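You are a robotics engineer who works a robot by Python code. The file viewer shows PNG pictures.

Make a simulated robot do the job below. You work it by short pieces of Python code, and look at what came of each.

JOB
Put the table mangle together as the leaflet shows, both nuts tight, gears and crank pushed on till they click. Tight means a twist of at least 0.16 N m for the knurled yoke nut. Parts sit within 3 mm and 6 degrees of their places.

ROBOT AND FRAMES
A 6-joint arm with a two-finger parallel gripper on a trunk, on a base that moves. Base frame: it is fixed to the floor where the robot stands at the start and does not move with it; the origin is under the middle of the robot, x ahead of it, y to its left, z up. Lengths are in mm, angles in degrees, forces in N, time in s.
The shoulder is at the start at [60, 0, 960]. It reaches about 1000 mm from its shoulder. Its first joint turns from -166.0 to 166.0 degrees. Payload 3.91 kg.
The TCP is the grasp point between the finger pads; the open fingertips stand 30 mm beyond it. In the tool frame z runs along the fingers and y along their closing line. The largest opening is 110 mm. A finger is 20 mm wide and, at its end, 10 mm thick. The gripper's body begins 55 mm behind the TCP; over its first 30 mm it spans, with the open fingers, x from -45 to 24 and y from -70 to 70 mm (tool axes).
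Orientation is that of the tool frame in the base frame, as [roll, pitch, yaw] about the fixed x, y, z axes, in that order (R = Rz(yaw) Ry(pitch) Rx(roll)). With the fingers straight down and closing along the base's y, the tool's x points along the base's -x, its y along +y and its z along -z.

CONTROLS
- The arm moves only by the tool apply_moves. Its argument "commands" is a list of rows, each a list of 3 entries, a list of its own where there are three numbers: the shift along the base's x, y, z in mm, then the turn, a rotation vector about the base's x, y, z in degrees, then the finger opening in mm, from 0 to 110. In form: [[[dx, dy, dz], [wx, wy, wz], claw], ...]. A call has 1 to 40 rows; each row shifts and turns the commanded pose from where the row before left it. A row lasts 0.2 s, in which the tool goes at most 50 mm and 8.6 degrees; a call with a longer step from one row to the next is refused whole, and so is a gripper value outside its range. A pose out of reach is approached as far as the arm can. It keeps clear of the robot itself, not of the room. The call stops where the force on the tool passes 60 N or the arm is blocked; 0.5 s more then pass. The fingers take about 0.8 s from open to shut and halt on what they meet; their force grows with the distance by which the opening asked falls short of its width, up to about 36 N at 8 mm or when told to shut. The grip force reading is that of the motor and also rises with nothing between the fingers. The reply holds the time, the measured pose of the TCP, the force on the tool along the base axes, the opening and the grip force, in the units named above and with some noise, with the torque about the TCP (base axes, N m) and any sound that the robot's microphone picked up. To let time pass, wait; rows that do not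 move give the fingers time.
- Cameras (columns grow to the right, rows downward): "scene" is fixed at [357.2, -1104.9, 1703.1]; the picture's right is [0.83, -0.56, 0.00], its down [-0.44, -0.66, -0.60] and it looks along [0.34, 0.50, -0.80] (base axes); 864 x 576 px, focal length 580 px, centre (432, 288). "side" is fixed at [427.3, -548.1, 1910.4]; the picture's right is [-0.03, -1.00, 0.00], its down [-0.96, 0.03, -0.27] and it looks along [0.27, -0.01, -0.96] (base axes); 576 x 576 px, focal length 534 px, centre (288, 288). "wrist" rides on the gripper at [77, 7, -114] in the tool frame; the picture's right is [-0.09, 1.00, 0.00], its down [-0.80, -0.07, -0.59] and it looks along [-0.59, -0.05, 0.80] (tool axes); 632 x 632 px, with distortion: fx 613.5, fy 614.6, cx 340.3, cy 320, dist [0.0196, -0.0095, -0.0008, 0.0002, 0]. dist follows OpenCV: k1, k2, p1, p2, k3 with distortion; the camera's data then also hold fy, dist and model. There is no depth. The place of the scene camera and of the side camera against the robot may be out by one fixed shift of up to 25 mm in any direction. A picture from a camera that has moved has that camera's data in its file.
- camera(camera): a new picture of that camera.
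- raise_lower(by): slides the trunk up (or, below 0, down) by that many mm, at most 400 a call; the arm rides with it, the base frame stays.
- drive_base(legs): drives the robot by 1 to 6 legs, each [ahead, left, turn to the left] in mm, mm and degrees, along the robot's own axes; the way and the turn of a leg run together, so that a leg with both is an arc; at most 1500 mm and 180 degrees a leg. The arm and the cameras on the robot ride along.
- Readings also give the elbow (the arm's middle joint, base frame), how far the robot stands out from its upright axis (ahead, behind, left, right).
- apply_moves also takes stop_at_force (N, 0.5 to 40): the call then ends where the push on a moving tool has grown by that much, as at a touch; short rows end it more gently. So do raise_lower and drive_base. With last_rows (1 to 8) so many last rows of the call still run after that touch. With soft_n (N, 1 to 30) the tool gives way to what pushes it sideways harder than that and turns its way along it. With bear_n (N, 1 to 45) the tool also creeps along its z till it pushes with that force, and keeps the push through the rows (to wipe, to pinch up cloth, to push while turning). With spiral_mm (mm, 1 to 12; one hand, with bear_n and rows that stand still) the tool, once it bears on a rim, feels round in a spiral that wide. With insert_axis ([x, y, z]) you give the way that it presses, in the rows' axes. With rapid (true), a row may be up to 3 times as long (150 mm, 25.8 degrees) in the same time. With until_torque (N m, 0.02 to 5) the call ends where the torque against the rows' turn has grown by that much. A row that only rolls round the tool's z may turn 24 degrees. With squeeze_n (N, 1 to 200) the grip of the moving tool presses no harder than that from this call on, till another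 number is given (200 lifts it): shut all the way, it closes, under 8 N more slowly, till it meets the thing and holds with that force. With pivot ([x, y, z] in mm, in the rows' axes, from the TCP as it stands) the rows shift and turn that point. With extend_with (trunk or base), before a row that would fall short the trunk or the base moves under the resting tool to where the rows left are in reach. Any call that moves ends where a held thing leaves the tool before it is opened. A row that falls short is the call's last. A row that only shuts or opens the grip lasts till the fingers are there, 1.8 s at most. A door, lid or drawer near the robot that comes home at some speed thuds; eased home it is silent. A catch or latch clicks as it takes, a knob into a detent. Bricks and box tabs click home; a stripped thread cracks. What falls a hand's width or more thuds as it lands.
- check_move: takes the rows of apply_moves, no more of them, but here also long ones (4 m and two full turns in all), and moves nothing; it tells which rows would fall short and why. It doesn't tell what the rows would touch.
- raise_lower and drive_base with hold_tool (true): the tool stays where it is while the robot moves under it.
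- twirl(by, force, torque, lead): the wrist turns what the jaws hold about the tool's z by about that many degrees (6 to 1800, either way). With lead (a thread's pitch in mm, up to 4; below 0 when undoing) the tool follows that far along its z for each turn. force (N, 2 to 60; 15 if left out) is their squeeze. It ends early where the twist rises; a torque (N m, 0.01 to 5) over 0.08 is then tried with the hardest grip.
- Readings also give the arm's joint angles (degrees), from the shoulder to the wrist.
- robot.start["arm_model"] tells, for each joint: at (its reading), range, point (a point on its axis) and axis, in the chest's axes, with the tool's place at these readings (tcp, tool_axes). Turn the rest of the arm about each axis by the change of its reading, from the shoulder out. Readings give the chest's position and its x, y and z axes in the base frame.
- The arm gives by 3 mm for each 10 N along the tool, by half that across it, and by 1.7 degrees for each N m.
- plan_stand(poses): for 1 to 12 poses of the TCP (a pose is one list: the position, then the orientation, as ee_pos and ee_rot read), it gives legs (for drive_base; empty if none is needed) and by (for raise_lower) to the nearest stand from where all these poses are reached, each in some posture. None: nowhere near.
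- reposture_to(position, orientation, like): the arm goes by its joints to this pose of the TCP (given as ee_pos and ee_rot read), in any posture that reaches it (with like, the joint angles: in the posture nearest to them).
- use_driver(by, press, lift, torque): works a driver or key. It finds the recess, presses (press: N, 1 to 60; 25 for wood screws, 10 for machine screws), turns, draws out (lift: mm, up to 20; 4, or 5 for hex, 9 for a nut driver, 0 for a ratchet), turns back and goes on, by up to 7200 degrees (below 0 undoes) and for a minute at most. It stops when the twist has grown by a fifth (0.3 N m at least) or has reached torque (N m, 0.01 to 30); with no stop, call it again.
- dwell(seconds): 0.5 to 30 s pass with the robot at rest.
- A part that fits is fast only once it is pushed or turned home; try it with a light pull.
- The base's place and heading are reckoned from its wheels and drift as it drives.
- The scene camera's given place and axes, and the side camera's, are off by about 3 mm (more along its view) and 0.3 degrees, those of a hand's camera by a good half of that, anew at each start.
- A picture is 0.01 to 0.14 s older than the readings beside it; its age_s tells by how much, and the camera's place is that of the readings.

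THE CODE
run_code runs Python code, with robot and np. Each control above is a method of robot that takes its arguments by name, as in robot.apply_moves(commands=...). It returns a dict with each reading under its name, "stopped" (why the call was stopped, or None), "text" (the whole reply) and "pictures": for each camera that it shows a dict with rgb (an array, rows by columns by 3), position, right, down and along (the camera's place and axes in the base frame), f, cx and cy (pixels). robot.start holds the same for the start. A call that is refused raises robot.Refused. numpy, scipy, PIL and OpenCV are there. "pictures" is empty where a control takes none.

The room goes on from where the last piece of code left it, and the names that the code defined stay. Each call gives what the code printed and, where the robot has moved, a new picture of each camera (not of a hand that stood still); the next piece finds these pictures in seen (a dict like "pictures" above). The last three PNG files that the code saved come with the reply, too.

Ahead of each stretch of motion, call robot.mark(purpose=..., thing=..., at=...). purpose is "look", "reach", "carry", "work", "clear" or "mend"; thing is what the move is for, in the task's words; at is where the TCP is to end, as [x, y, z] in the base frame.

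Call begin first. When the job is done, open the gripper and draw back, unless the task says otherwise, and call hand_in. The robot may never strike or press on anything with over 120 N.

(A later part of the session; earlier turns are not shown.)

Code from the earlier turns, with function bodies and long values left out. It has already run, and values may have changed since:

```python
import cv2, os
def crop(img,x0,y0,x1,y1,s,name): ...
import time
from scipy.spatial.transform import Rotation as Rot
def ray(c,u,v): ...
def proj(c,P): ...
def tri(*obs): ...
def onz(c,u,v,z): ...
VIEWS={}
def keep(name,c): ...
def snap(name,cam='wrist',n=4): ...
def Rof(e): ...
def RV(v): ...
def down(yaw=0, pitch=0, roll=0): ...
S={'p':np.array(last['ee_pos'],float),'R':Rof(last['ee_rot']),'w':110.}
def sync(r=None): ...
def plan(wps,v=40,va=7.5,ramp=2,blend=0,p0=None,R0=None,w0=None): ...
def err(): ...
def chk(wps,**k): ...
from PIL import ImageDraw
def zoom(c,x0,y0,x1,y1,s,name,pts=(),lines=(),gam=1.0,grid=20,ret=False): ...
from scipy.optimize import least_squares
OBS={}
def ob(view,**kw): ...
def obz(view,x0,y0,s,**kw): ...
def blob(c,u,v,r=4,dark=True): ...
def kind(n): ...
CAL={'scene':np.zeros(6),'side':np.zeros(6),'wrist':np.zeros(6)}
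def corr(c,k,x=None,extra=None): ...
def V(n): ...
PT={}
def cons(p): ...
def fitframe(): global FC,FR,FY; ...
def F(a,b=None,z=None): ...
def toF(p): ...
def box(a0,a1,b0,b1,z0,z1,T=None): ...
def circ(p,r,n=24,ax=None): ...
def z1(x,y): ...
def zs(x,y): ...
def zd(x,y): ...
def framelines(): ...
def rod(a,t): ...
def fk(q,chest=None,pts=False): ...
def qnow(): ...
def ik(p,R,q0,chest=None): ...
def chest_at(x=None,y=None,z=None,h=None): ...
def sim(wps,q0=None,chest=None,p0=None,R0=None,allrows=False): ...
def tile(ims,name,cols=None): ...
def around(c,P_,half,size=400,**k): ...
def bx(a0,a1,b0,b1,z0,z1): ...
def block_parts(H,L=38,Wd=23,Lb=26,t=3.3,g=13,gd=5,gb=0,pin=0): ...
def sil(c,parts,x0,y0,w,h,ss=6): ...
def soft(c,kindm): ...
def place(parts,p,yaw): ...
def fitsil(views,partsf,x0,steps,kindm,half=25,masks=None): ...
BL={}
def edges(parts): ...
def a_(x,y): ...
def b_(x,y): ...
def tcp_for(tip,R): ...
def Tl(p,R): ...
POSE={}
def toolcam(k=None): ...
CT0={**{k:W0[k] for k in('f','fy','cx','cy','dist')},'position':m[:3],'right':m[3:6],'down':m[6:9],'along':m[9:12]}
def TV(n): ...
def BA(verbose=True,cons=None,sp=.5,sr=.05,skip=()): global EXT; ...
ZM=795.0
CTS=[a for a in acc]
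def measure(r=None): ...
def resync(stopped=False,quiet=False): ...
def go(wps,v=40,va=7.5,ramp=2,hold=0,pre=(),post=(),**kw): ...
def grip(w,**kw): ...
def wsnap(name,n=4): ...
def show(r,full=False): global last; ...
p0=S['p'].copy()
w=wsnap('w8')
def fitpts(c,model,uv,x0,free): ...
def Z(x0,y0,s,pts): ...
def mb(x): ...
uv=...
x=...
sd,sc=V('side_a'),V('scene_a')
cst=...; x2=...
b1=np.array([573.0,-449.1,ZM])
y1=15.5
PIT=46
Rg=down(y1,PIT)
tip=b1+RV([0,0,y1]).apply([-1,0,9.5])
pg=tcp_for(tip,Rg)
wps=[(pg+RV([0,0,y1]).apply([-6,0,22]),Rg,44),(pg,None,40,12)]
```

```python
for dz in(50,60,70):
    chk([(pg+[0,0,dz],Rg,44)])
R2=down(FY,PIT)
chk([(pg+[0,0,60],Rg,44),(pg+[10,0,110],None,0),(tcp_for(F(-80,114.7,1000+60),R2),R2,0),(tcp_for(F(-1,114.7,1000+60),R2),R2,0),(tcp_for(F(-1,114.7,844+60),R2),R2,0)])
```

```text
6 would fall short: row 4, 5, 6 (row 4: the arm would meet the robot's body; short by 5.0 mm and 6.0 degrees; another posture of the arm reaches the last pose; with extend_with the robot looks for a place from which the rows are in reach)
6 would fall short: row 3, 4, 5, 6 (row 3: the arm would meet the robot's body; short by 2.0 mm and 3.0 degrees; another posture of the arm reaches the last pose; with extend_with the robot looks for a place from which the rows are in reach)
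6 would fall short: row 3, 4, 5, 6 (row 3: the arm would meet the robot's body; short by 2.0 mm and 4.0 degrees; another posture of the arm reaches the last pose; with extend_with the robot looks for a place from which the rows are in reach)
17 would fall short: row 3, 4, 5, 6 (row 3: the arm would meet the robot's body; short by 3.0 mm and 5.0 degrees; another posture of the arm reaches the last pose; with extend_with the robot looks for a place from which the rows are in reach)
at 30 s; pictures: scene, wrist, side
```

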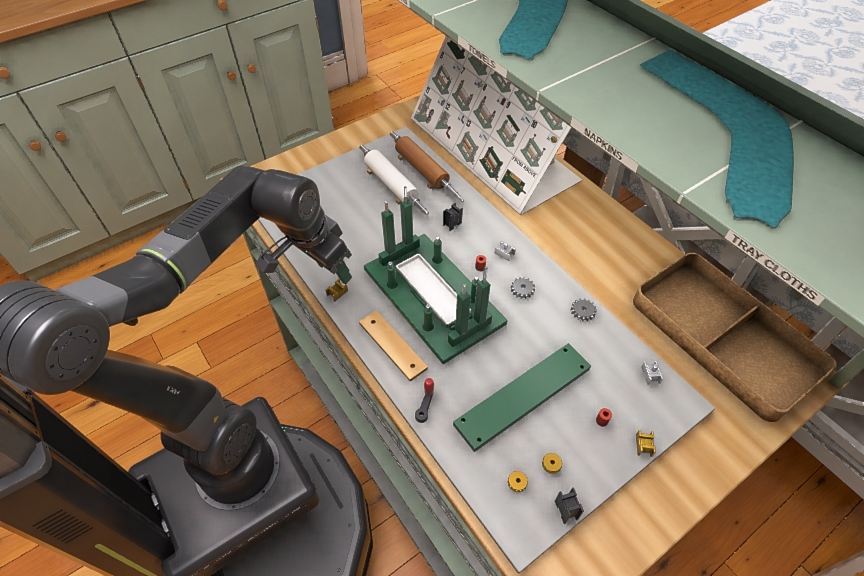

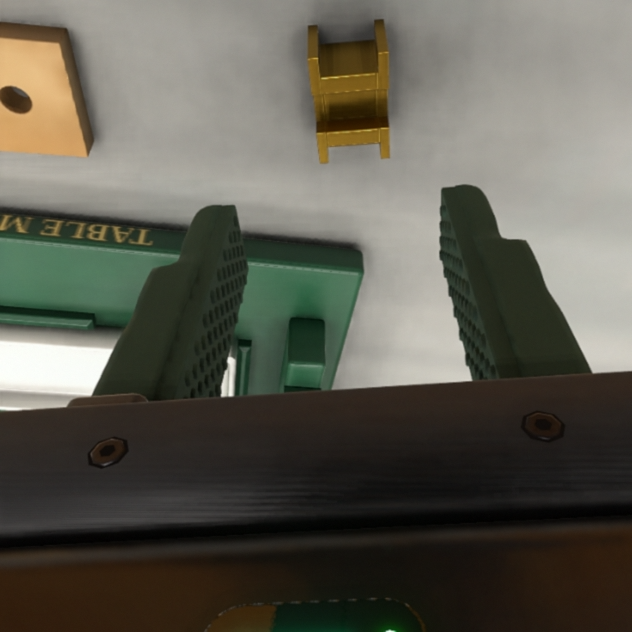

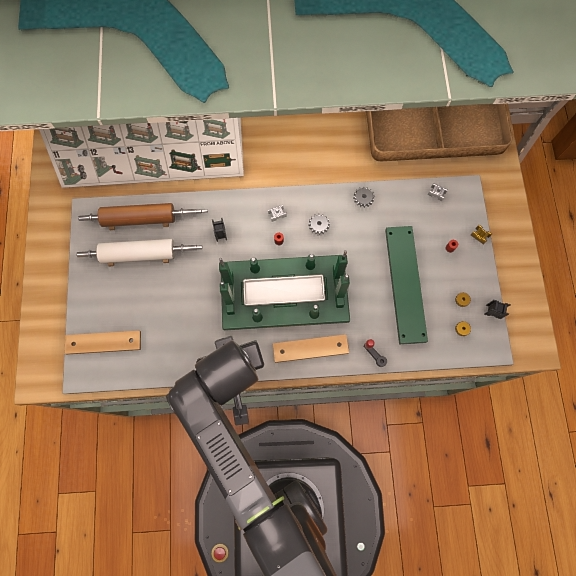

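```python
R3=down(50,PIT)
for by in(-680,-720):
    ch=chest_at(y=by); print(by)
    q,e=ik(S['p'],S['R'],qnow(),ch)
    sim([(pg,Rg,40),(tcp_for(F(-90,114.7,985),R2),R2,0),(tcp_for(F(-1,114.7,1000),R2),R2,0),(tcp_for(F(-1,114.7,844),R2),R2,0),(tcp_for(F(-70,114,930),R2),R2,0),(tcp_for(F(-90,-114,930),R2),down(20,30),0),([830,-1010,890],down(50,14),0),(tcp_for([843,-998,804],R3),R3,0),(tcp_for(F(0,-114,1000),R2),R2,0),(tcp_for(F(0,-114,845),R2),R2,0)],q0=q,chest=ch)
e=np.round(Rg.as_euler('xyz',degrees=True),1).tolist()
print(robot.plan_stand(poses=[pg.round(1).tolist()+e,(pg+[0,0,60]).round(1).tolist()+e])['text'])
```

```text
-680
[ 551. -455.  825.] q [-58.  -1. 127. -63.  33.  91.] min|J5| 33.0 maxstep 13.0    wrist [ 409. -495.  968.] elbow [ 228. -729. 1174.]
[ 607. -449. 1006.] q [-57.  -2.  94. -41.  64.  67.] min|J5| 33.0 maxstep 5.0    wrist [ 460. -454. 1148.] elbow [ 226. -731. 1174.]
[ 696. -446. 1021.] q [-46.   7.  83. -36.  59.  55.] min|J5| 59.0 maxstep 3.0    wrist [ 549. -451. 1163.] elbow [ 263. -675. 1178.]
[ 696. -446.  865.] q [-44.  13. 105. -53.  37.  79.] min|J5| 37.0 maxstep 4.0    wrist [ 549. -451. 1007.] elbow [ 294. -645. 1176.]
[ 627. -449.  951.] q [-54.   2. 101. -44.  54.  71.] min|J5| 37.0 maxstep 3.0    wrist [ 480. -454. 1093.] elbow [ 237. -710. 1177.]
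[ 615. -677.  951.] q [ -6.  -8.  94.   7.  64. -14.] min|J5| 52.0 maxstep 8.0    wrist [ 519. -712. 1128.] elbow [ 151. -692. 1164.]
[  830. -1010.   890.] q [ 29.  48.  29.  14. 100. -76.] min|J5| 64.0 maxstep 6.0    wrist [  798. -1048.  1089.] elbow [ 508. -816. 1072.]
[  829. -1015.   825.] q [ 40.  49.  41.  46.  89. -90.] min|J5| 89.0 maxstep 4.0    wrist [  734. -1127.   967.] elbow [ 485. -864. 1065.]
[ 705. -674. 1021.] q [-12.  -3.  88. -10.  50.  14.] min|J5| 48.0 maxstep 9.0    wrist [ 558. -679. 1163.] elbow [ 190. -694. 1172.]
[ 705. -674.  866.] q [-11.   3. 110. -19.  22.  25.] min|J5| 22.0 maxstep 4.0    wrist [ 558. -679. 1008.] elbow [ 233. -685. 1177.]
-720
[ 551. -455.  825.] q [-62.   3. 124. -64.  36.  95.] min|J5| 36.0 maxstep 12.0    wrist [ 409. -495.  968.] elbow [ 248. -741. 1178.]
[ 607. -449. 1006.] q [-61.   3.  91. -43.  66.  70.] min|J5| 36.0 maxstep 5.0    wrist [ 460. -454. 1148.] elbow [ 245. -745. 1177.]
[ 696. -446. 1021.] q [-50.  11.  80. -38.  61.  59.] min|J5| 61.0 maxstep 2.0    wrist [ 549. -451. 1163.] elbow [ 279. -695. 1177.]
[ 696. -446.  865.] q [-48.  16. 101. -53.  40.  82.] min|J5| 40.0 maxstep 4.0    wrist [ 549. -451. 1007.] elbow [ 308. -664. 1172.]
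[ 627. -449.  951.] q [-57.   6.  97. -45.  57.  75.] min|J5| 40.0 maxstep 3.0    wrist [ 480. -454. 1093.] elbow [ 255. -726. 1178.]
[ 615. -677.  951.] q [-15.  -8.  95.   2.  63.  -4.] min|J5| 53.0 maxstep 8.0    wrist [ 519. -712. 1128.] elbow [ 153. -750. 1164.]
[  830. -1010.   890.] q [ 26.  44.  36.  14.  96. -74.] min|J5| 63.0 maxstep 6.0    wrist [  798. -1048.  1089.] elbow [ 496. -833. 1090.]
[  829. -1015.   825.] q [ 37.  45.  48.  46.  85. -90.] min|J5| 85.0 maxstep 4.0    wrist [  734. -1127.   967.] elbow [ 477. -880. 1083.]
[ 705. -674. 1021.] q [-19.  -2.  89. -16.  50.  23.] min|J5| 46.0 maxstep 9.0    wrist [ 558. -679. 1163.] elbow [ 196. -741. 1173.]
[ 705. -674.  866.] q [-18.   4. 112. -31.  23.  41.] min|J5| 23.0 maxstep 4.0    wrist [ 558. -679. 1008.] elbow [ 238. -726. 1178.]
legs: [[0.0, -75.0, 0.0]]
by: 0.0
at 30 s; pictures: scene, wrist, side
```

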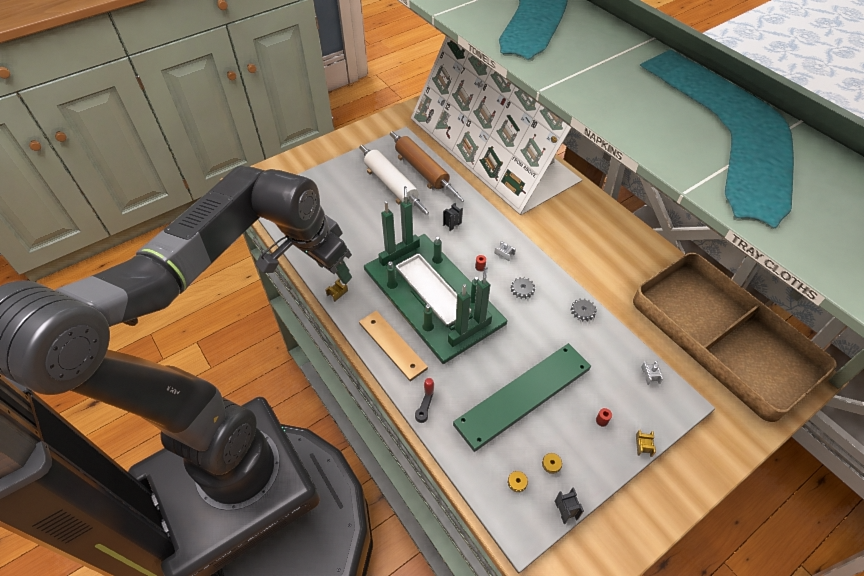

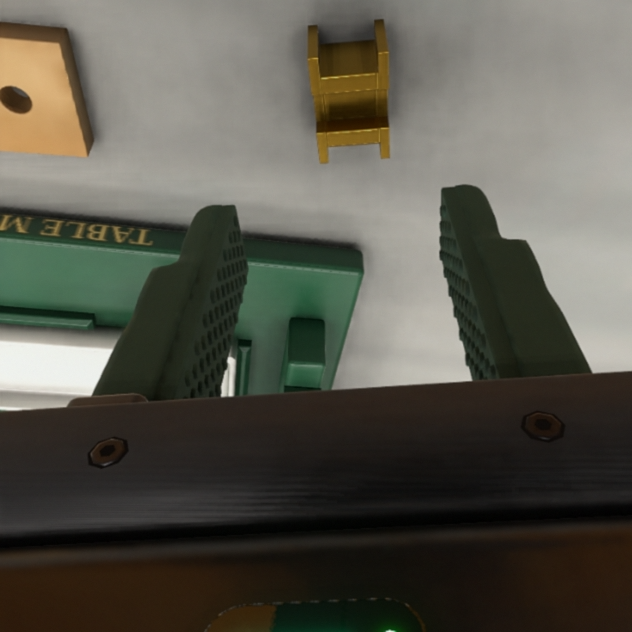

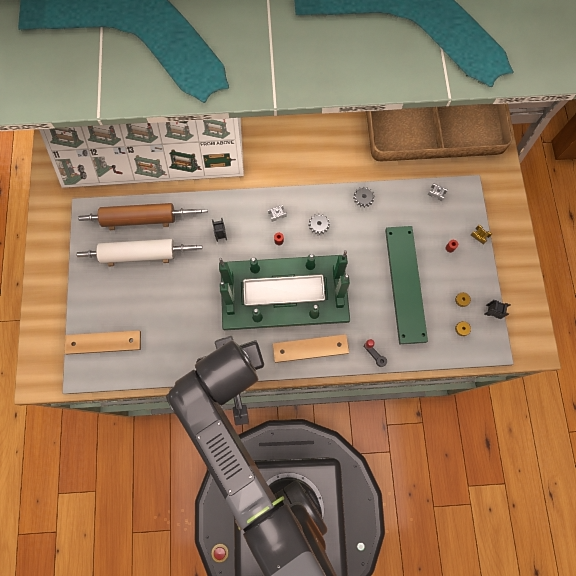

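```python
robot.mark(purpose='reach',thing='brass bearing',at=pg.round().tolist())
r=show(robot.drive_base(legs=[[0,-100,0]],hold_tool=True)); print(r['robot x, y, heading']); resync(True)
w=wsnap('w9')
x,e=fitpts(V('w8'),mb,uv,[574,-449,15,16,35,23,26,3,ZM],list(range(8))); XB=x.copy()
zoom(w,200,0,480,280,4,'a.png',lines=edges(place(block_parts(x[3],L=x[4],Wd=x[5],Lb=x[6],t=x[7]),[x[0],x[1],ZM],x[2])),gam=.8)
chk([(pg+RV([0,0,y1]).apply([-6,0,22]),Rg,44),(pg,None,40,12)])
```

```text
t 32.8 pos [569.8, -451.4, 890.5] rot [179.9, 14.2, -163.9] F [0.0, 0.0, 0.0] M [-0.03, 0.0, 0.02] w 50.6 g 0.0 | stopped: None
[200.4, -654.8, 0.5]
    dev [-1.6  3.8 -0.1] [ 0.02 -0.06  0.07] est [ 570.4 -451.1  889.9] F [-148.7  113.6  889.9] q [-46.6   1.8  95.7  -7.7  70.3  32.8] chest z 745.5
8 every row is in reach
at 33 s; pictures: scene, wrist, side, a.png
```

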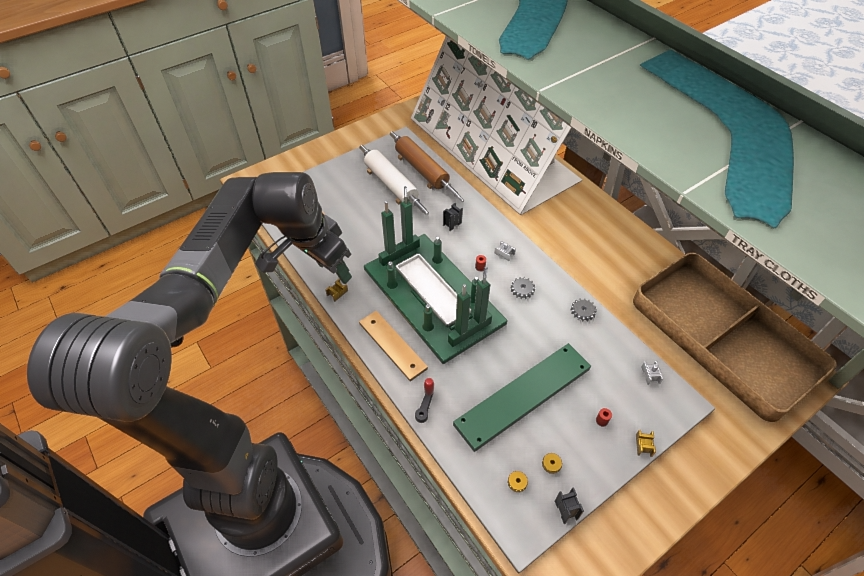

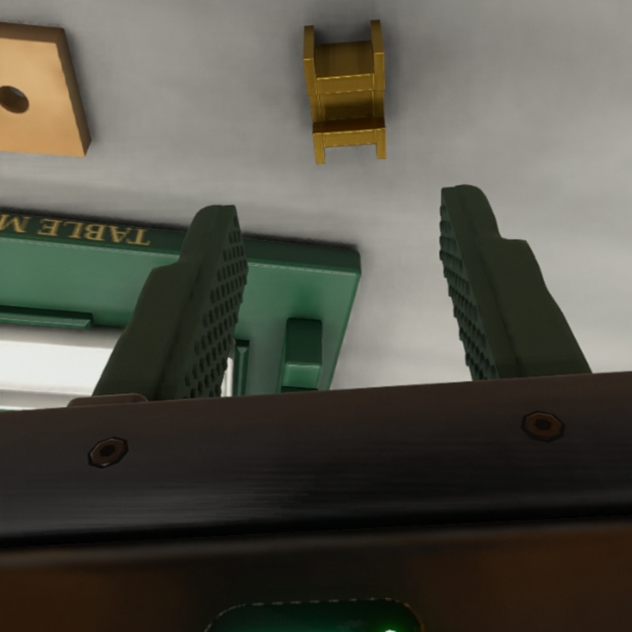

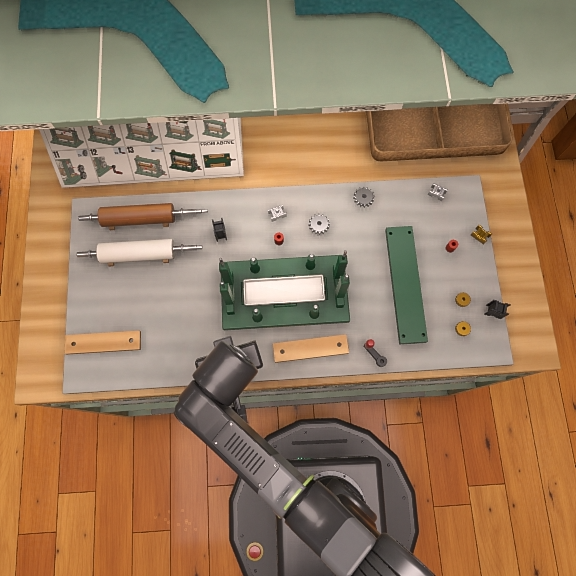

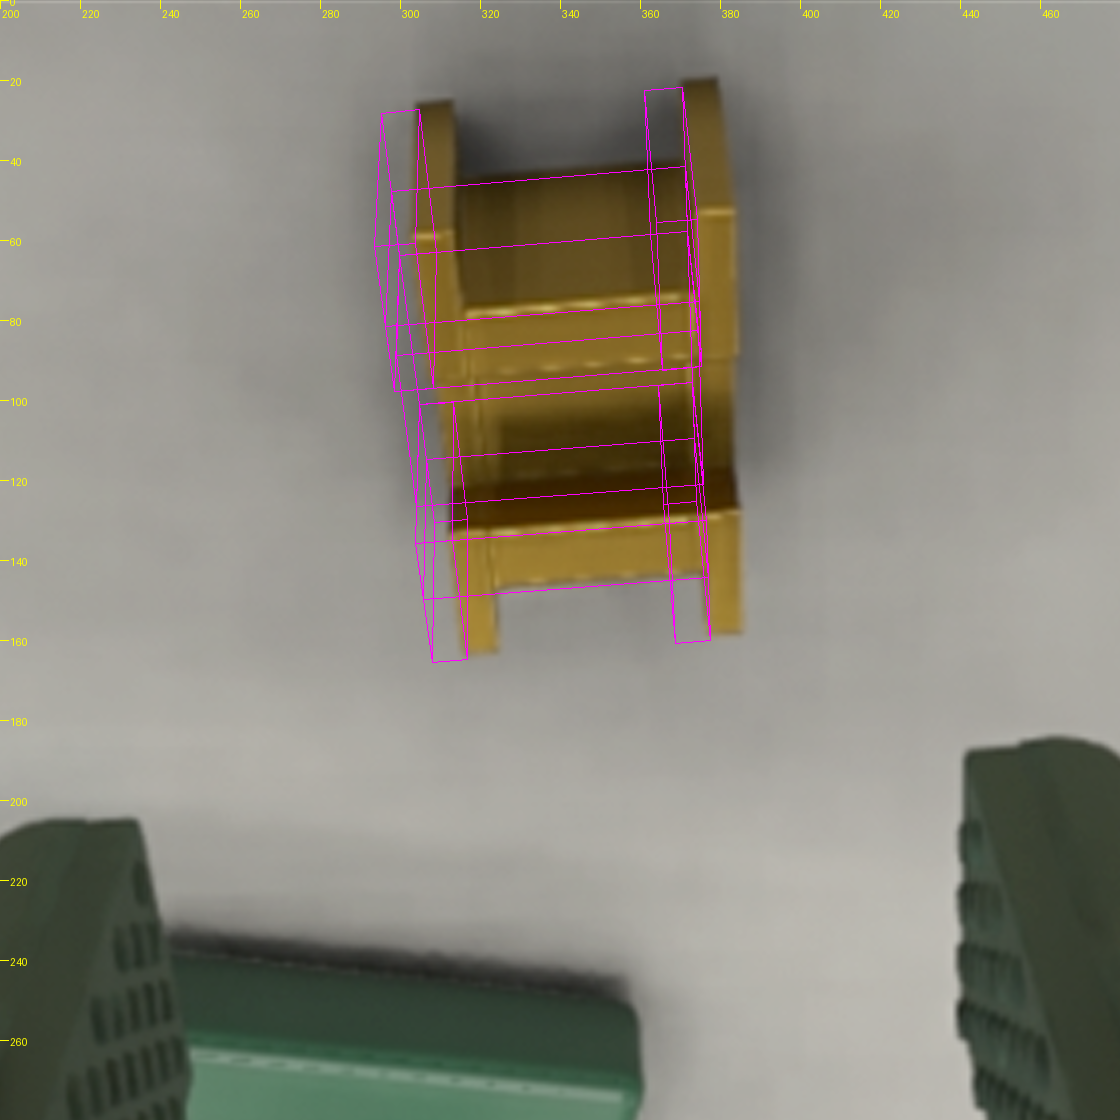

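```python
REF=np.array([650.,-500,0]); EP=[np.zeros(3),np.zeros(3)]; EPV={n:0 for n in VIEWS}; EPV['w9']=1
def Gp(p,e): return RV([0,0,e[2]]).apply(np.array(p,float)-REF)+REF+[e[0],e[1],0]
def Gi(p,e): return RV([0,0,-e[2]]).apply(np.array(p,float)-REF-[e[0],e[1],0])+REF
def gcam(c,e):
    d=dict(c); d['position']=Gp(c['position'],e); Rz=RV([0,0,e[2]])
    for k in('right','down','along'): d[k]=Rz.apply(c[k])
    return d
def V(n):
    c=corr(VIEWS[n],kind(n))
    return gcam(c,EP[EPV[n]]) if kind(n)=='wrist' else c
def set_epoch(e):
    old=EP[-1].copy(); EP[-1]=np.array(e,float)
    for a,b in(('p','R'),('tp','tR')):
        S[a]=Gp(Gi(S[a],old),EP[-1]); S[b]=RV([0,0,EP[-1][2]-old[2]])*S[b]
def resync(stopped=False,quiet=False):
    p,R,pc,Rc=measure(); est=Gp(0.5*(p+pc),EP[-1]); Rm=RV([0,0,EP[-1][2]])*Rot.from_rotvec((Rc*R.inv()).as_rotvec()*.5)*R
    S['n']=1 if stopped else S['n']+1
    k=max(1/S['n'],0.25); kt=max(k,0.55)
    dp=est-S['p']; dr=(Rm*S['R'].inv()).as_rotvec()
    S['tp']=S['p']+kt*dp; S['tR']=Rot.from_rotvec(dr*max(kt,.7))*S['R']
    S['p']=S['p']+k*dp; S['R']=Rot.from_rotvec(dr*k)*S['R']
    if not quiet: print('    dev',dp.round(1),np.degrees(dr).round(2),'est',S['tp'].round(1),'F',toF(S['tp']).round(1),'q',qnow(),'chest z',last['chest position'][2])
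def wsnap(name,n=4):
    c=snap(name,'wrist',n); m=np.mean(CTS,0); e=EP[-1]; R=RV([0,0,-e[2]])*S['tR']
    c['position']=Gi(S['tp'],e)+R.apply(m[:3]); A=(R*Rot.from_matrix(m[3:].reshape(3,3).T)).as_matrix(); c['right'],c['down'],c['along']=A.T
    EPV[name]=len(EP)-1; POSE[name]=(S['tp'].copy(),S['tR'],last['width']); return V(name)
def torep(rows):
    Rz=RV([0,0,-EP[-1][2]]); return [[Rz.apply(r[0]).round(3).tolist(),Rz.apply(r[1]).round(4).tolist(),r[2]] for r in rows]
def go(wps,v=40,va=7.5,ramp=2,hold=0,pre=(),post=(),**kw):
    rows,end=plan(wps,v,va,ramp)
    rows=list(pre)+rows+[[[0,0,0],[0,0,0],rows[-1][2]]]*hold+list(post)
    assert len(rows)<=40,len(rows)
    r=show(robot.apply_moves(commands=torep(rows),**kw))
    S['w']=rows[-1][2]; S['p'],S['R']=end[0],end[1]
    resync(bool(r['stopped']) or any(k in kw for k in('soft_n','bear_n')))
    return r
# track points from w8 into w9
g8=cv2.cvtColor(VIEWS['w8']['rgb'],cv2.COLOR_RGB2GRAY);g9=cv2.cvtColor(VIEWS['w9']['rgb'],cv2.COLOR_RGB2GRAY)
w8=V('w8')
pts=[((313,26),795),((379,20),795),((323,162),815),((385,157),815),((66,29),795),((89,156),803),((16,99),803),((361,272),814),((358,250),802),((323,320),815),((290,319),815),((140,238),808),((93,318),817)]
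p8=np.array([p for p,_ in pts],np.float32); p9,st,_=cv2.calcOpticalFlowPyrLK(g8,g9,p8[:,None],None,winSize=(21,21),maxLevel=2); p9=p9[:,0]
X=np.array([onz(w8,*p,z) for p,z in pts]); p8=proj(w8,X)-p8+p9
def f(x):
    c=gcam(corr(VIEWS['w9'],'wrist',extra=x[3:]),x[:3]); return np.r_[(proj(c,X)-p8).ravel()/.4,x[3:6]/.4,x[6:9]/.12,x[2]/.3]
s=least_squares(f,np.zeros(9)); print(s.x.round(2),s.cost)
set_epoch(s.x[:3]); print(S['p'])
```

```text
[ 0.93 -2.18 -0.05 -0.   -0.15  0.12 -0.07 -0.1  -0.11] 10.317317425377333
[ 571.38294475 -453.16963266  889.92482208]
at 33 s; pictures: none, as the robot has not moved
```

```python
b1=np.array([572.8,-449.2,ZM]); tip=b1+RV([0,0,y1]).apply([-1,0,9.5]); pg=tcp_for(tip,Rg)
go([(pg+RV([0,0,y1]).apply([-6,0,22]),Rg,44),(pg,None,36,10)])
w=wsnap('w10')
BRASS=dict(H=20,L=35.5,Wd=23,Lb=23.4,t=2.9,g=13,gd=8)
zoom(w,230,120,450,340,4,'a.png',lines=edges(place(block_parts(**BRASS),b1,y1)),gam=.7)
```

```text
t 35.2 pos [548.9, -454.6, 825.9] rot [-179.7, 46.3, -164.6] F [0.6, 0.2, 0.1] M [-0.01, 0.0, 0.03] w 40.6 g 0.0 | stopped: None
    dev [-0.7 -1.5  0.3] [-0.12 -0.27 -0.34] est [ 550.7 -456.   825.5] F [-168.6  109.3  825.5] q [-54.9  -4.2 129.7 -62.3  31.8  88.6] chest z 745.5
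at 35 s; pictures: scene, wrist, side, a.png
```

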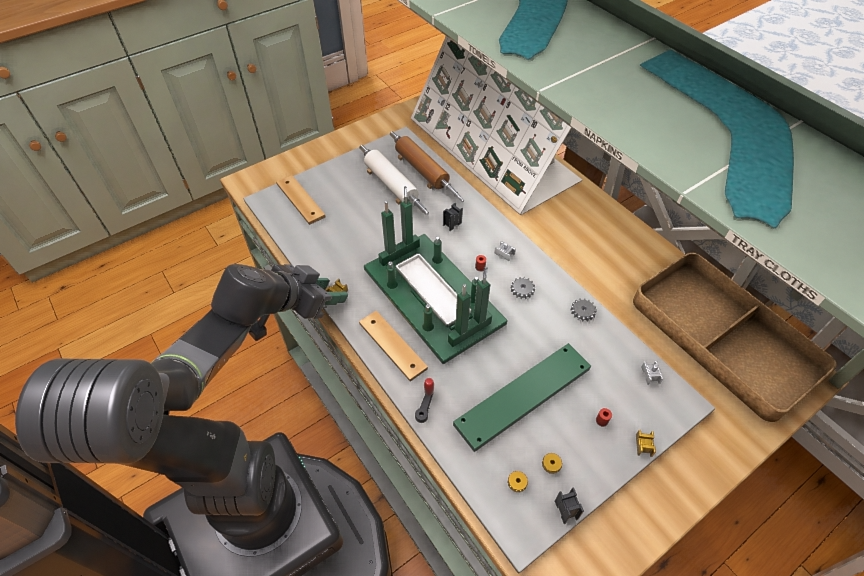

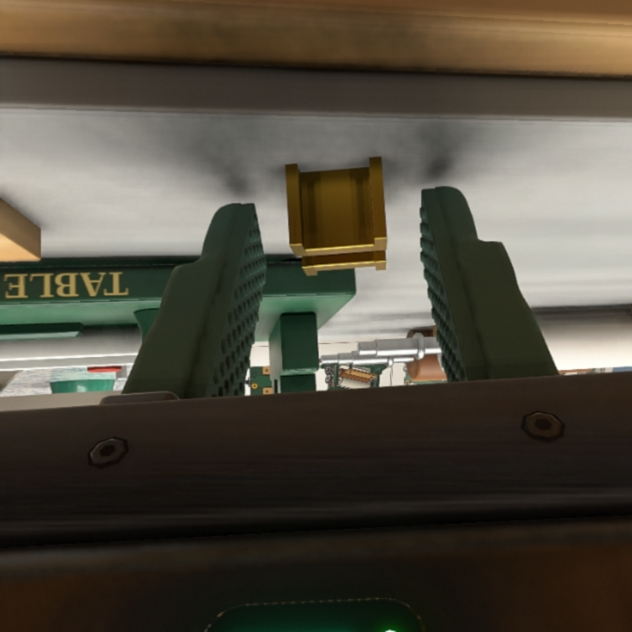

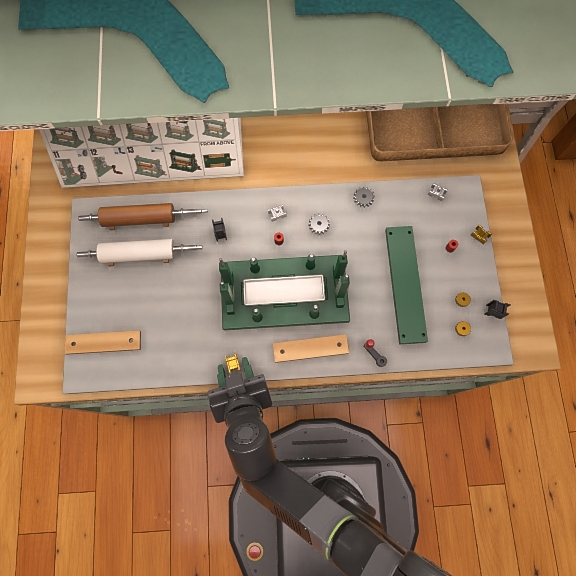

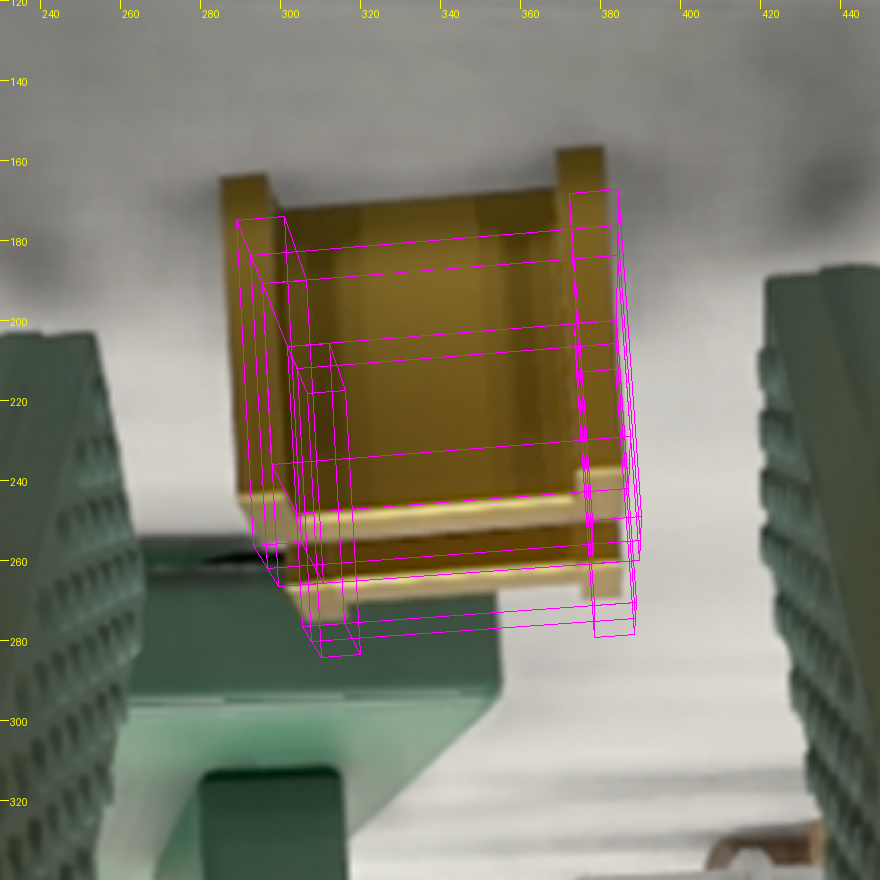

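```python
def BA(verbose=True,cons=None,sp=.45,sr=.1,skip=()):
    names=[k for k in OBS if len(OBS[k])>1 and k not in skip]
    wv=sorted({v for k in names for v in OBS[k] if kind(v)=='wrist'})
    ne=len(EP)-1; o=18+3*ne; o2=o+6*len(wv)
    x0=np.r_[CAL['scene'],CAL['side'],CAL['wrist'],np.ravel(EP[1:]),np.zeros(6*len(wv)),np.concatenate([PT[k] if k in PT else tri(*[(V(v),*uv) for v,uv in OBS[k].items()])[0] for k in names])]
    byv={}
    for i,k in enumerate(names):
        for v,uv in OBS[k].items(): byv.setdefault(v,[]).append((i,uv))
    idx={v:np.array([i for i,_ in L]) for v,L in byv.items()}; uvs={v:np.array([uv for _,uv in L]) for v,L in byv.items()}
    def f(x,det=False):
        cal={'scene':x[:6],'side':x[6:12],'wrist':x[12:18]}; ep=np.r_[np.zeros(3),x[18:o]].reshape(-1,3); e=x[o:o2].reshape(-1,6); pts=x[o2:].reshape(-1,3)
        res=[];D={}
        for v in byv:
            c=corr(VIEWS[v],kind(v),cal[kind(v)],e[wv.index(v)] if v in wv else None)
            if v in wv and EPV[v]: c=gcam(c,ep[EPV[v]])
            d=np.atleast_2d(proj(c,pts[idx[v]]))-uvs[v]
            res.append(d.ravel()/(0.6 if v in wv else 0.35))
            if det: D[v]={names[i]:dd.round(1).tolist() for i,dd in zip(idx[v],d) if np.linalg.norm(dd)>1.3}
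        res+=[(x[:3]-x[6:9])/5,(x[:3]+x[6:9])/30,x[3:6]/.3,x[9:12]/.3,x[12:15]/1.5,x[15:18]/.2,(e/np.array([sp,sp,sp,sr,sr,sr])).ravel(),(np.diff(ep,axis=0)/[4,4,.3]).ravel()]
        t=corr(CT0,'wrist',cal['wrist']); q=proj(t,[(10,-40.15,29.3),(-10,-40.15,29.3),(10,40.15,29.3),(-10,40.15,29.3)]).mean(0)
        res.append((q-np.mean([(177.5,209),(194.5,272),(500.7,182),(496,252)],0))/np.array([1.5,2.5]))
        if cons: res.append(cons(dict(zip(names,pts))))
        return D if det else np.concatenate(res)
    s=least_squares(f,x0,loss='soft_l1',f_scale=2,max_nfev=25)
    x=s.x; CAL['scene'],CAL['side'],CAL['wrist']=x[:6],x[6:12],x[12:18]
    ep=x[18:o].reshape(-1,3)
    for i in range(ne-1): EP[i+1]=ep[i]
    if ne: set_epoch(ep[-1])
    PT.update(dict(zip(names,x[o2:].reshape(-1,3))))
    global EXT; EXT=dict(zip(wv,x[o:o2].reshape(-1,6)))
    for k in CAL: print(k,CAL[k].round(2),end=' ')
    print('EP',np.round(EP[1:],2).tolist(),'\ncost',round(s.cost,1),{k:v for k,v in f(x,True).items() if v},{k:v[:3].round(1).tolist() for k,v in EXT.items() if abs(v[:3]).max()>.45})
    if verbose:
        for k in (names if verbose is True else verbose): print(k,PT[k].round(1),end='; ')
        print()
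def upd_ct():
    m=np.mean(CTS,0); CT0.update(position=m[:3],right=m[3:6],down=m[6:9],along=m[9:12]); print('CT',m[:3].round(2),len(CTS))
upd_ct()
obz('w8',200,0,4,b1a=(430,101),b1b=(733,76),b1c=(432,233),b1d=(754,207),b1e=(479,654),b1f=(759,630))
obz('w9',200,0,4,b1a=(414,104),b1b=(718,78),b1c=(413,235),b1d=(735,210),b1e=(463,657),b1f=(744,633))
obz('w10',230,120,4,b1a=(220,178),b1b=(603,146),b1c=(237,497),b1d=(623,467),b1e=(303,622),b1f=(622,596))
ob('w8',bdA_L=(15.5,99.5)); ob('w9',bdA_L=(12.5,99.5))
t0=time.time();BA(cons=cons,verbose=['b1a','b1b','b1c','b1d','b1e','b1f','bdA_L','gear1','trA','bk1a']);fitframe();print(time.time()-t0)
```

```text
CT [  77.19    7.42 -115.11] 15
scene [-4.48 -8.2  -1.02 -0.12 -0.06 -0.14] side [-3.47 -7.75  2.02 -0.09  0.12 -0.31] wrist [-0.39  0.23  0.67  0.09 -0.07 -0.07] EP [[1.01, -1.42, 0.01]] 
cost 22.0 {} {}
b1a [ 559.9 -464.7  791.9]; b1b [ 553.8 -442.2  791.9]; b1c [ 559.9 -464.5  811.8]; b1d [ 553.9 -442.1  811.7]; b1e [ 594.9 -455.1  812. ]; b1f [ 588.5 -432.4  811.8]; bdA_L [ 594.6 -551.8  803.3]; gear1 [ 878.7 -642.   806.1]; trA [ 752.7 -324.4  805.2]; bk1a [ 849.1 -434.9  794.8]; 
frame [ 722.91 -559.67    0.  ] 1.97
pinFL [-21.2 114.6 969.4]; studBL [ 21.2 114.9 982.5]; pinFR [ -21.2 -114.7  969.3]; studBR [  21.2 -114.8  982.4]; pegFL [-53.8  60.1 875.7]; pegBL [ 53.8  59.6 875.8]; pegFR [-53.9 -59.6 875.7]; pegBR [ 53.6 -59.7 875.6]; 
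9.10017704963684
at 35 s; pictures: none, as the robot has not moved
```

```python
ZM=792.5
grip(0,squeeze_n=200)
w=wsnap('w11')
zoom(TV('w11'),230,120,450,340,4,'a.png',gam=.7)
b1=np.r_[np.mean([PT[k] for k in('b1c','b1d','b1e','b1f')],0)[:2],791.9]
def inhand(p,yaw):
    return S['tR'].inv().apply(np.array(p)-S['tp']), S['tR'].inv()*RV([0,0,yaw])
H1=inhand(b1,15.5); print(H1[0],H1[1].as_euler('xyz',degrees=True))
```

```text
t 35.8 pos [549.2, -454.9, 825.9] rot [-179.7, 46.3, -164.5] F [-0.8, -0.2, 0.7] M [0.01, -0.01, 0.0] w 22.6 g 36.1 | stopped: None
    mean force: [-0.19, 0.27, 0.08]
    dev [-0.  -1.   0.2] [-0.06 -0.15 -0.11] est [ 550.7 -455.9  825.6] F [-168.5  109.7  825.6] q [-54.8  -4.2 129.8 -62.4  31.6  88.5] chest z 745.5
[ 7.24421396  0.93684864 41.14043047] [-179.63594253  -46.20570519  179.72296079]
at 36 s; pictures: scene, wrist, side, a.png
```

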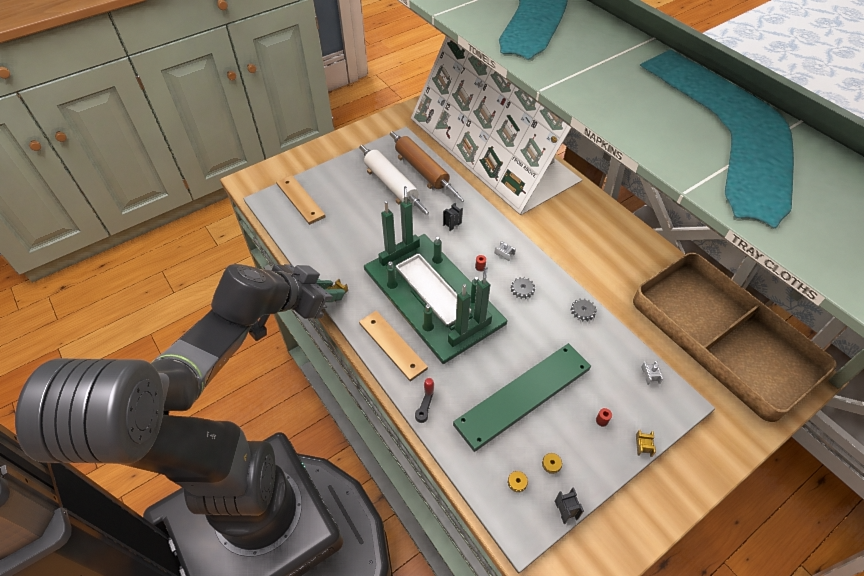

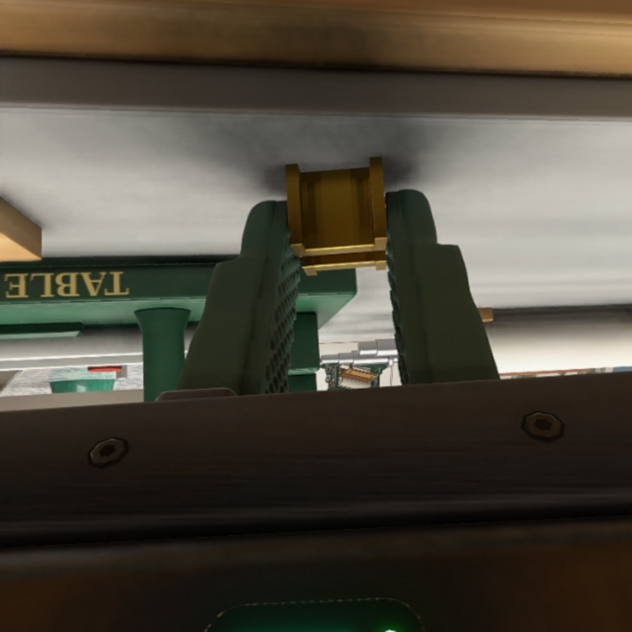

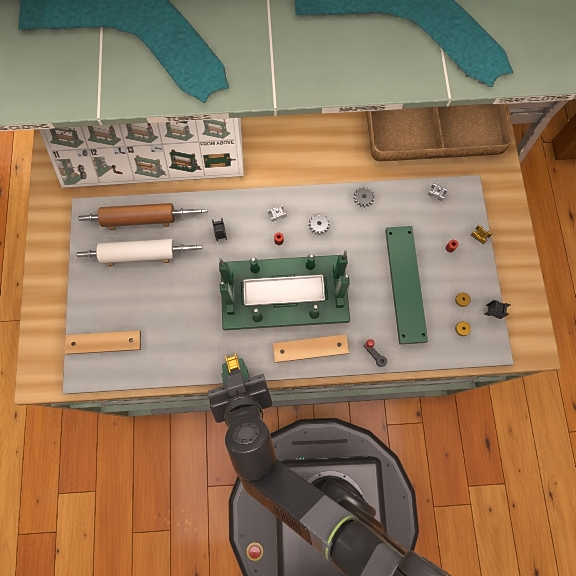

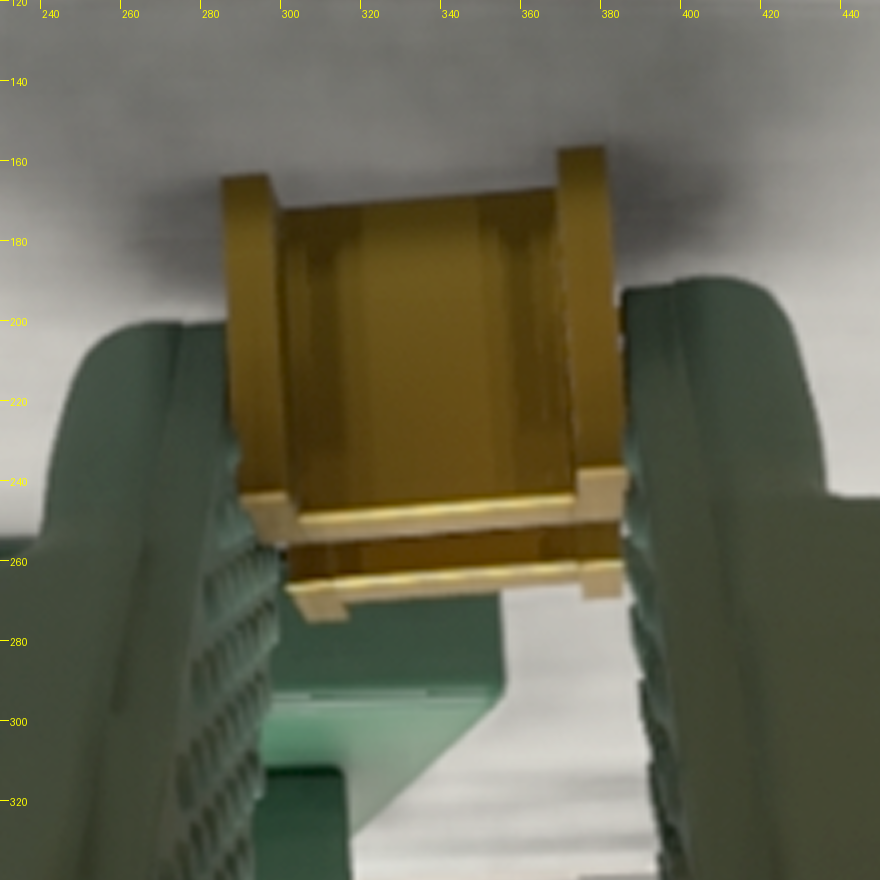

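```python
H1=(np.array([7.24,0,41.14]),(down(0,46.2)).inv())
def held(H,p,yaw,Robj=None):
    R=(RV([0,0,yaw]) if Robj is None else Robj)*H[1].inv(); return np.array(p,float)-R.apply(H[0]),R
def where(H): return S['tp']+S['tR'].apply(H[0]), S['tR']*H[1]
BL_=114.75
robot.mark(purpose='carry',thing='brass bearing',at=held(H1,F(0,BL_,835),FY)[0].round().tolist())
wps=[(S['p']+[0,0,25],None,0,20),(*held(H1,F(-85,BL_,975),FY),0),(*held(H1,F(-45,BL_,984),FY),0,25),(*held(H1,F(-2,BL_,982),FY),0,20),(*held(H1,F(0,BL_,972),FY),0,10),(*held(H1,F(0,BL_,954),FY),0,10)]
chk(wps)
go(wps,hold=1)
def postlines(b,zt=946,zs=942):
    L=[]
    for t in(-1,1): L+=box(t*21.2-7.5,t*21.2+7.5,b-7.5,b+7.5,835,zs)+[F(np.array([(t*21.2,b,zt),(t*21.2,b,969.4 if t<0 else 982.5)]))]
    return L
w=wsnap('w12'); p,R=where(H1); print(toF(p),R.as_euler('xyz',degrees=True))
tile([zoom(w,240,20,440,340,3.6,None,ret=True,gam=.7),zoom(w,240,20,440,340,3.6,None,ret=True,lines=postlines(BL_)+edges([R.apply(q)+p for q in block_parts(**BRASS)]),gam=.7)],'a.png')
```

```text
14 every row is in reach
t 39.7 pos [695.8, -444.1, 988.2] rot [-180.0, 46.2, -178.0] F [-0.8, -0.2, -2.0] M [0.01, 0.02, 0.0] w 22.6 g 35.6 | stopped: None
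    dev [2.  0.2 0.6] [ 0.04  0.02 -0.02] est [ 695.4 -445.7  988. ] F [-23.6 114.8 988. ] q [-43.4   5.3  90.7 -37.4  52.6  56.8] chest z 745.5
[  1.1113244  114.85601252 954.32641825] [0.02736336 0.0159742  1.9597674 ]
at 40 s; pictures: scene, wrist, side, a.png
```

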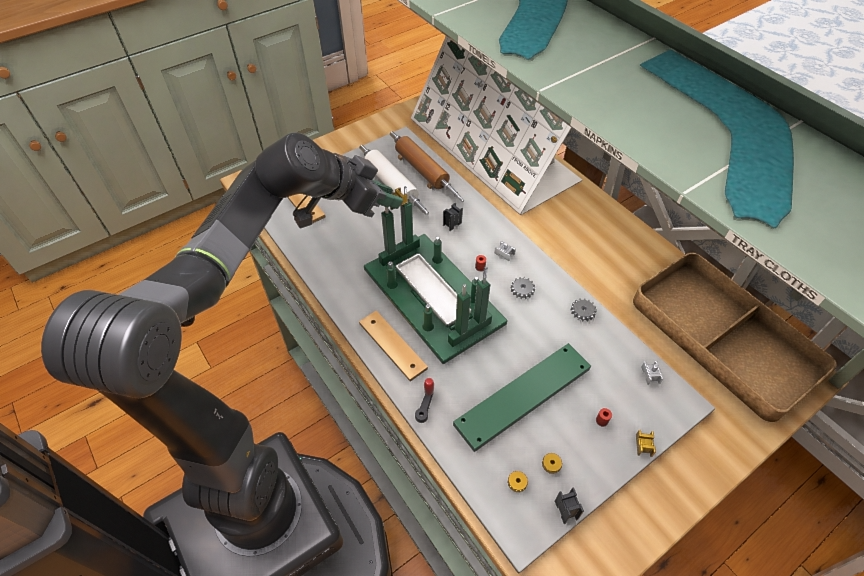

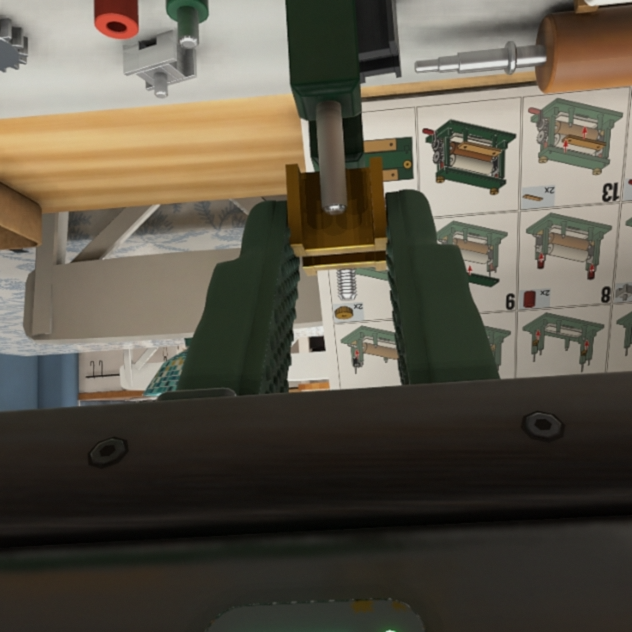

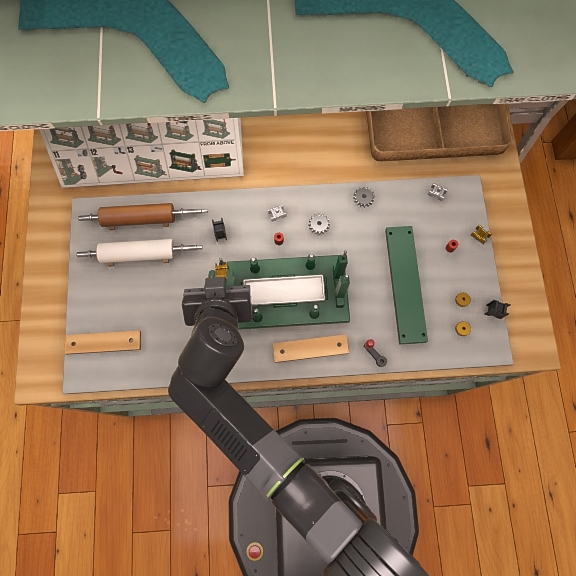

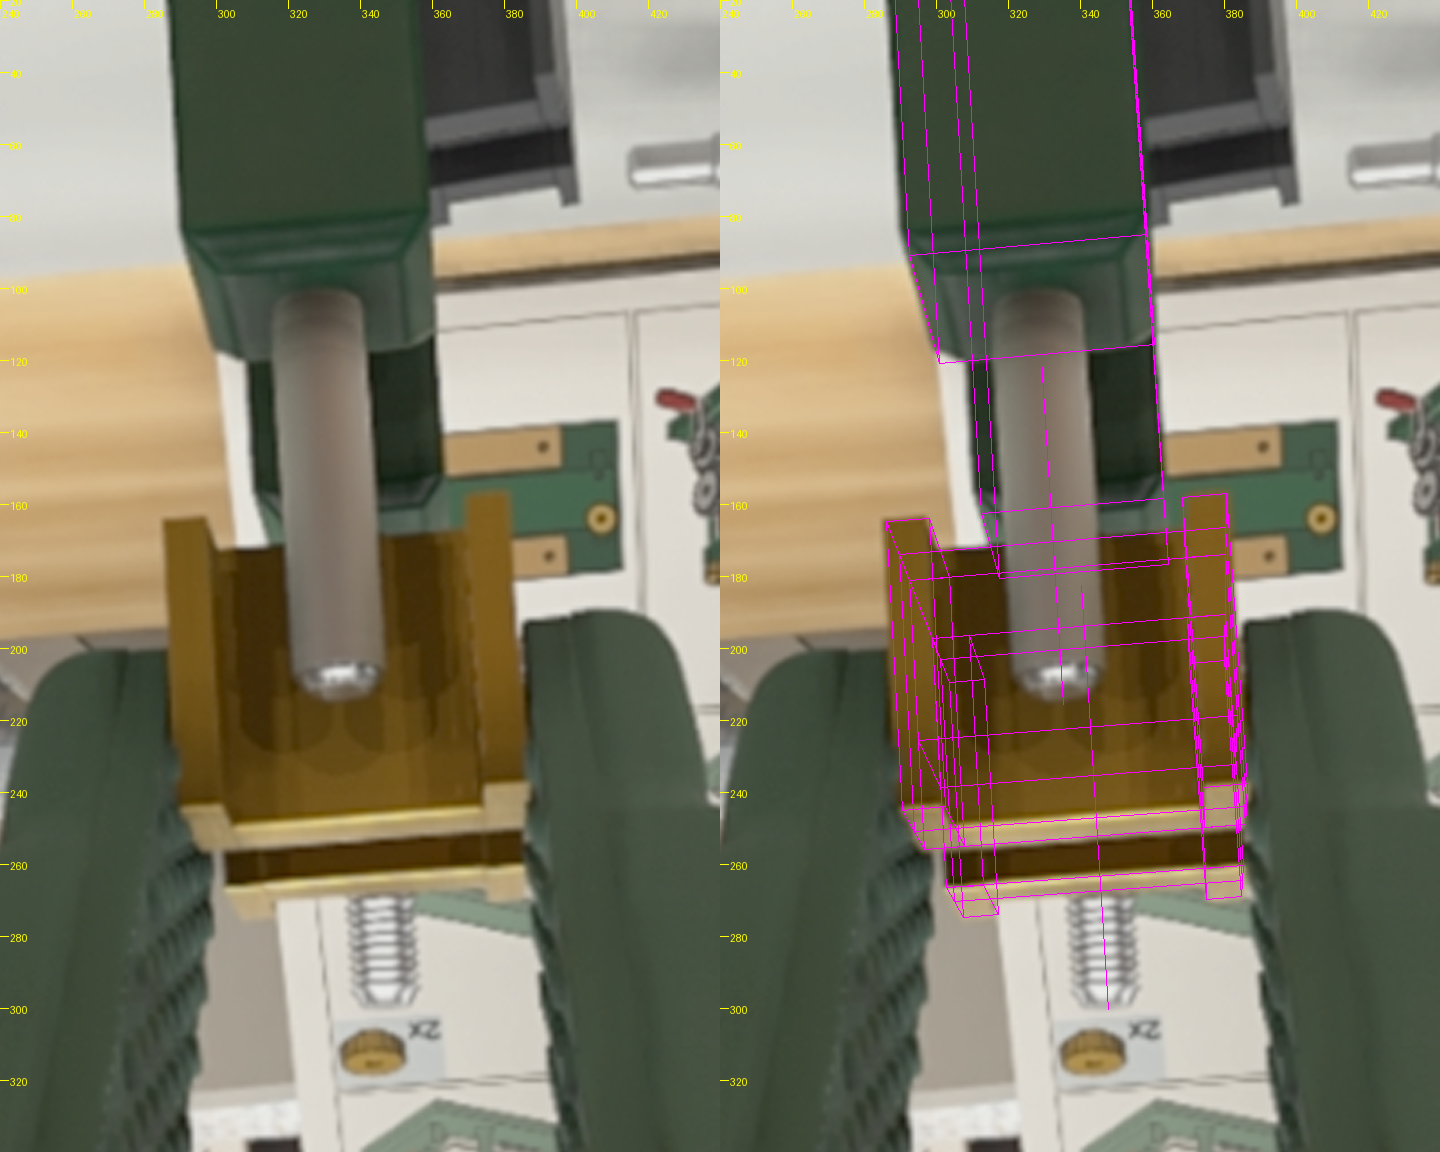

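```python
def sheet(view,names,half=14,size=280,cols=7,name='a.png',gam=.8):
    c=V(view); ims=[]; out={}
    for k in names:
        P_=PT[k] if isinstance(k,str) else k
        u,v=proj(c,P_)
        if not(-5<u<c['rgb'].shape[1]+5 and -5<v<c['rgb'].shape[0]+5): continue
        im=zoom(c,u-half,v-half,u+half,v+half,size/(2*half),None,pts=[(u,v)],gam=gam,grid=0,ret=True); ImageDraw.Draw(im).text((3,3),str(k),fill=(255,255,0)); ims.append(im); out[k]=(len(ims)-1,u,v)
    tile(ims,name,min(cols,len(ims)))
    global SHEET; SHEET=(view,out,half,size,cols)
def pick(**kw):
    view,out,half,size,cols=SHEET; s=size/(2*half)
    for k,(X,Y) in kw.items():
        i,u,v=out[k]; ob(view,**{k:(u-half+(X-(i%cols)*size)/s,v-half+(Y-(i//cols)*size)/s)})
sheet('w12',['pinFL','studBL','red1','pegBL','sil1','btip','bcol','bk1d'],half=20,size=240,cols=8)
```

```text
at 40 s; pictures: a.png
```

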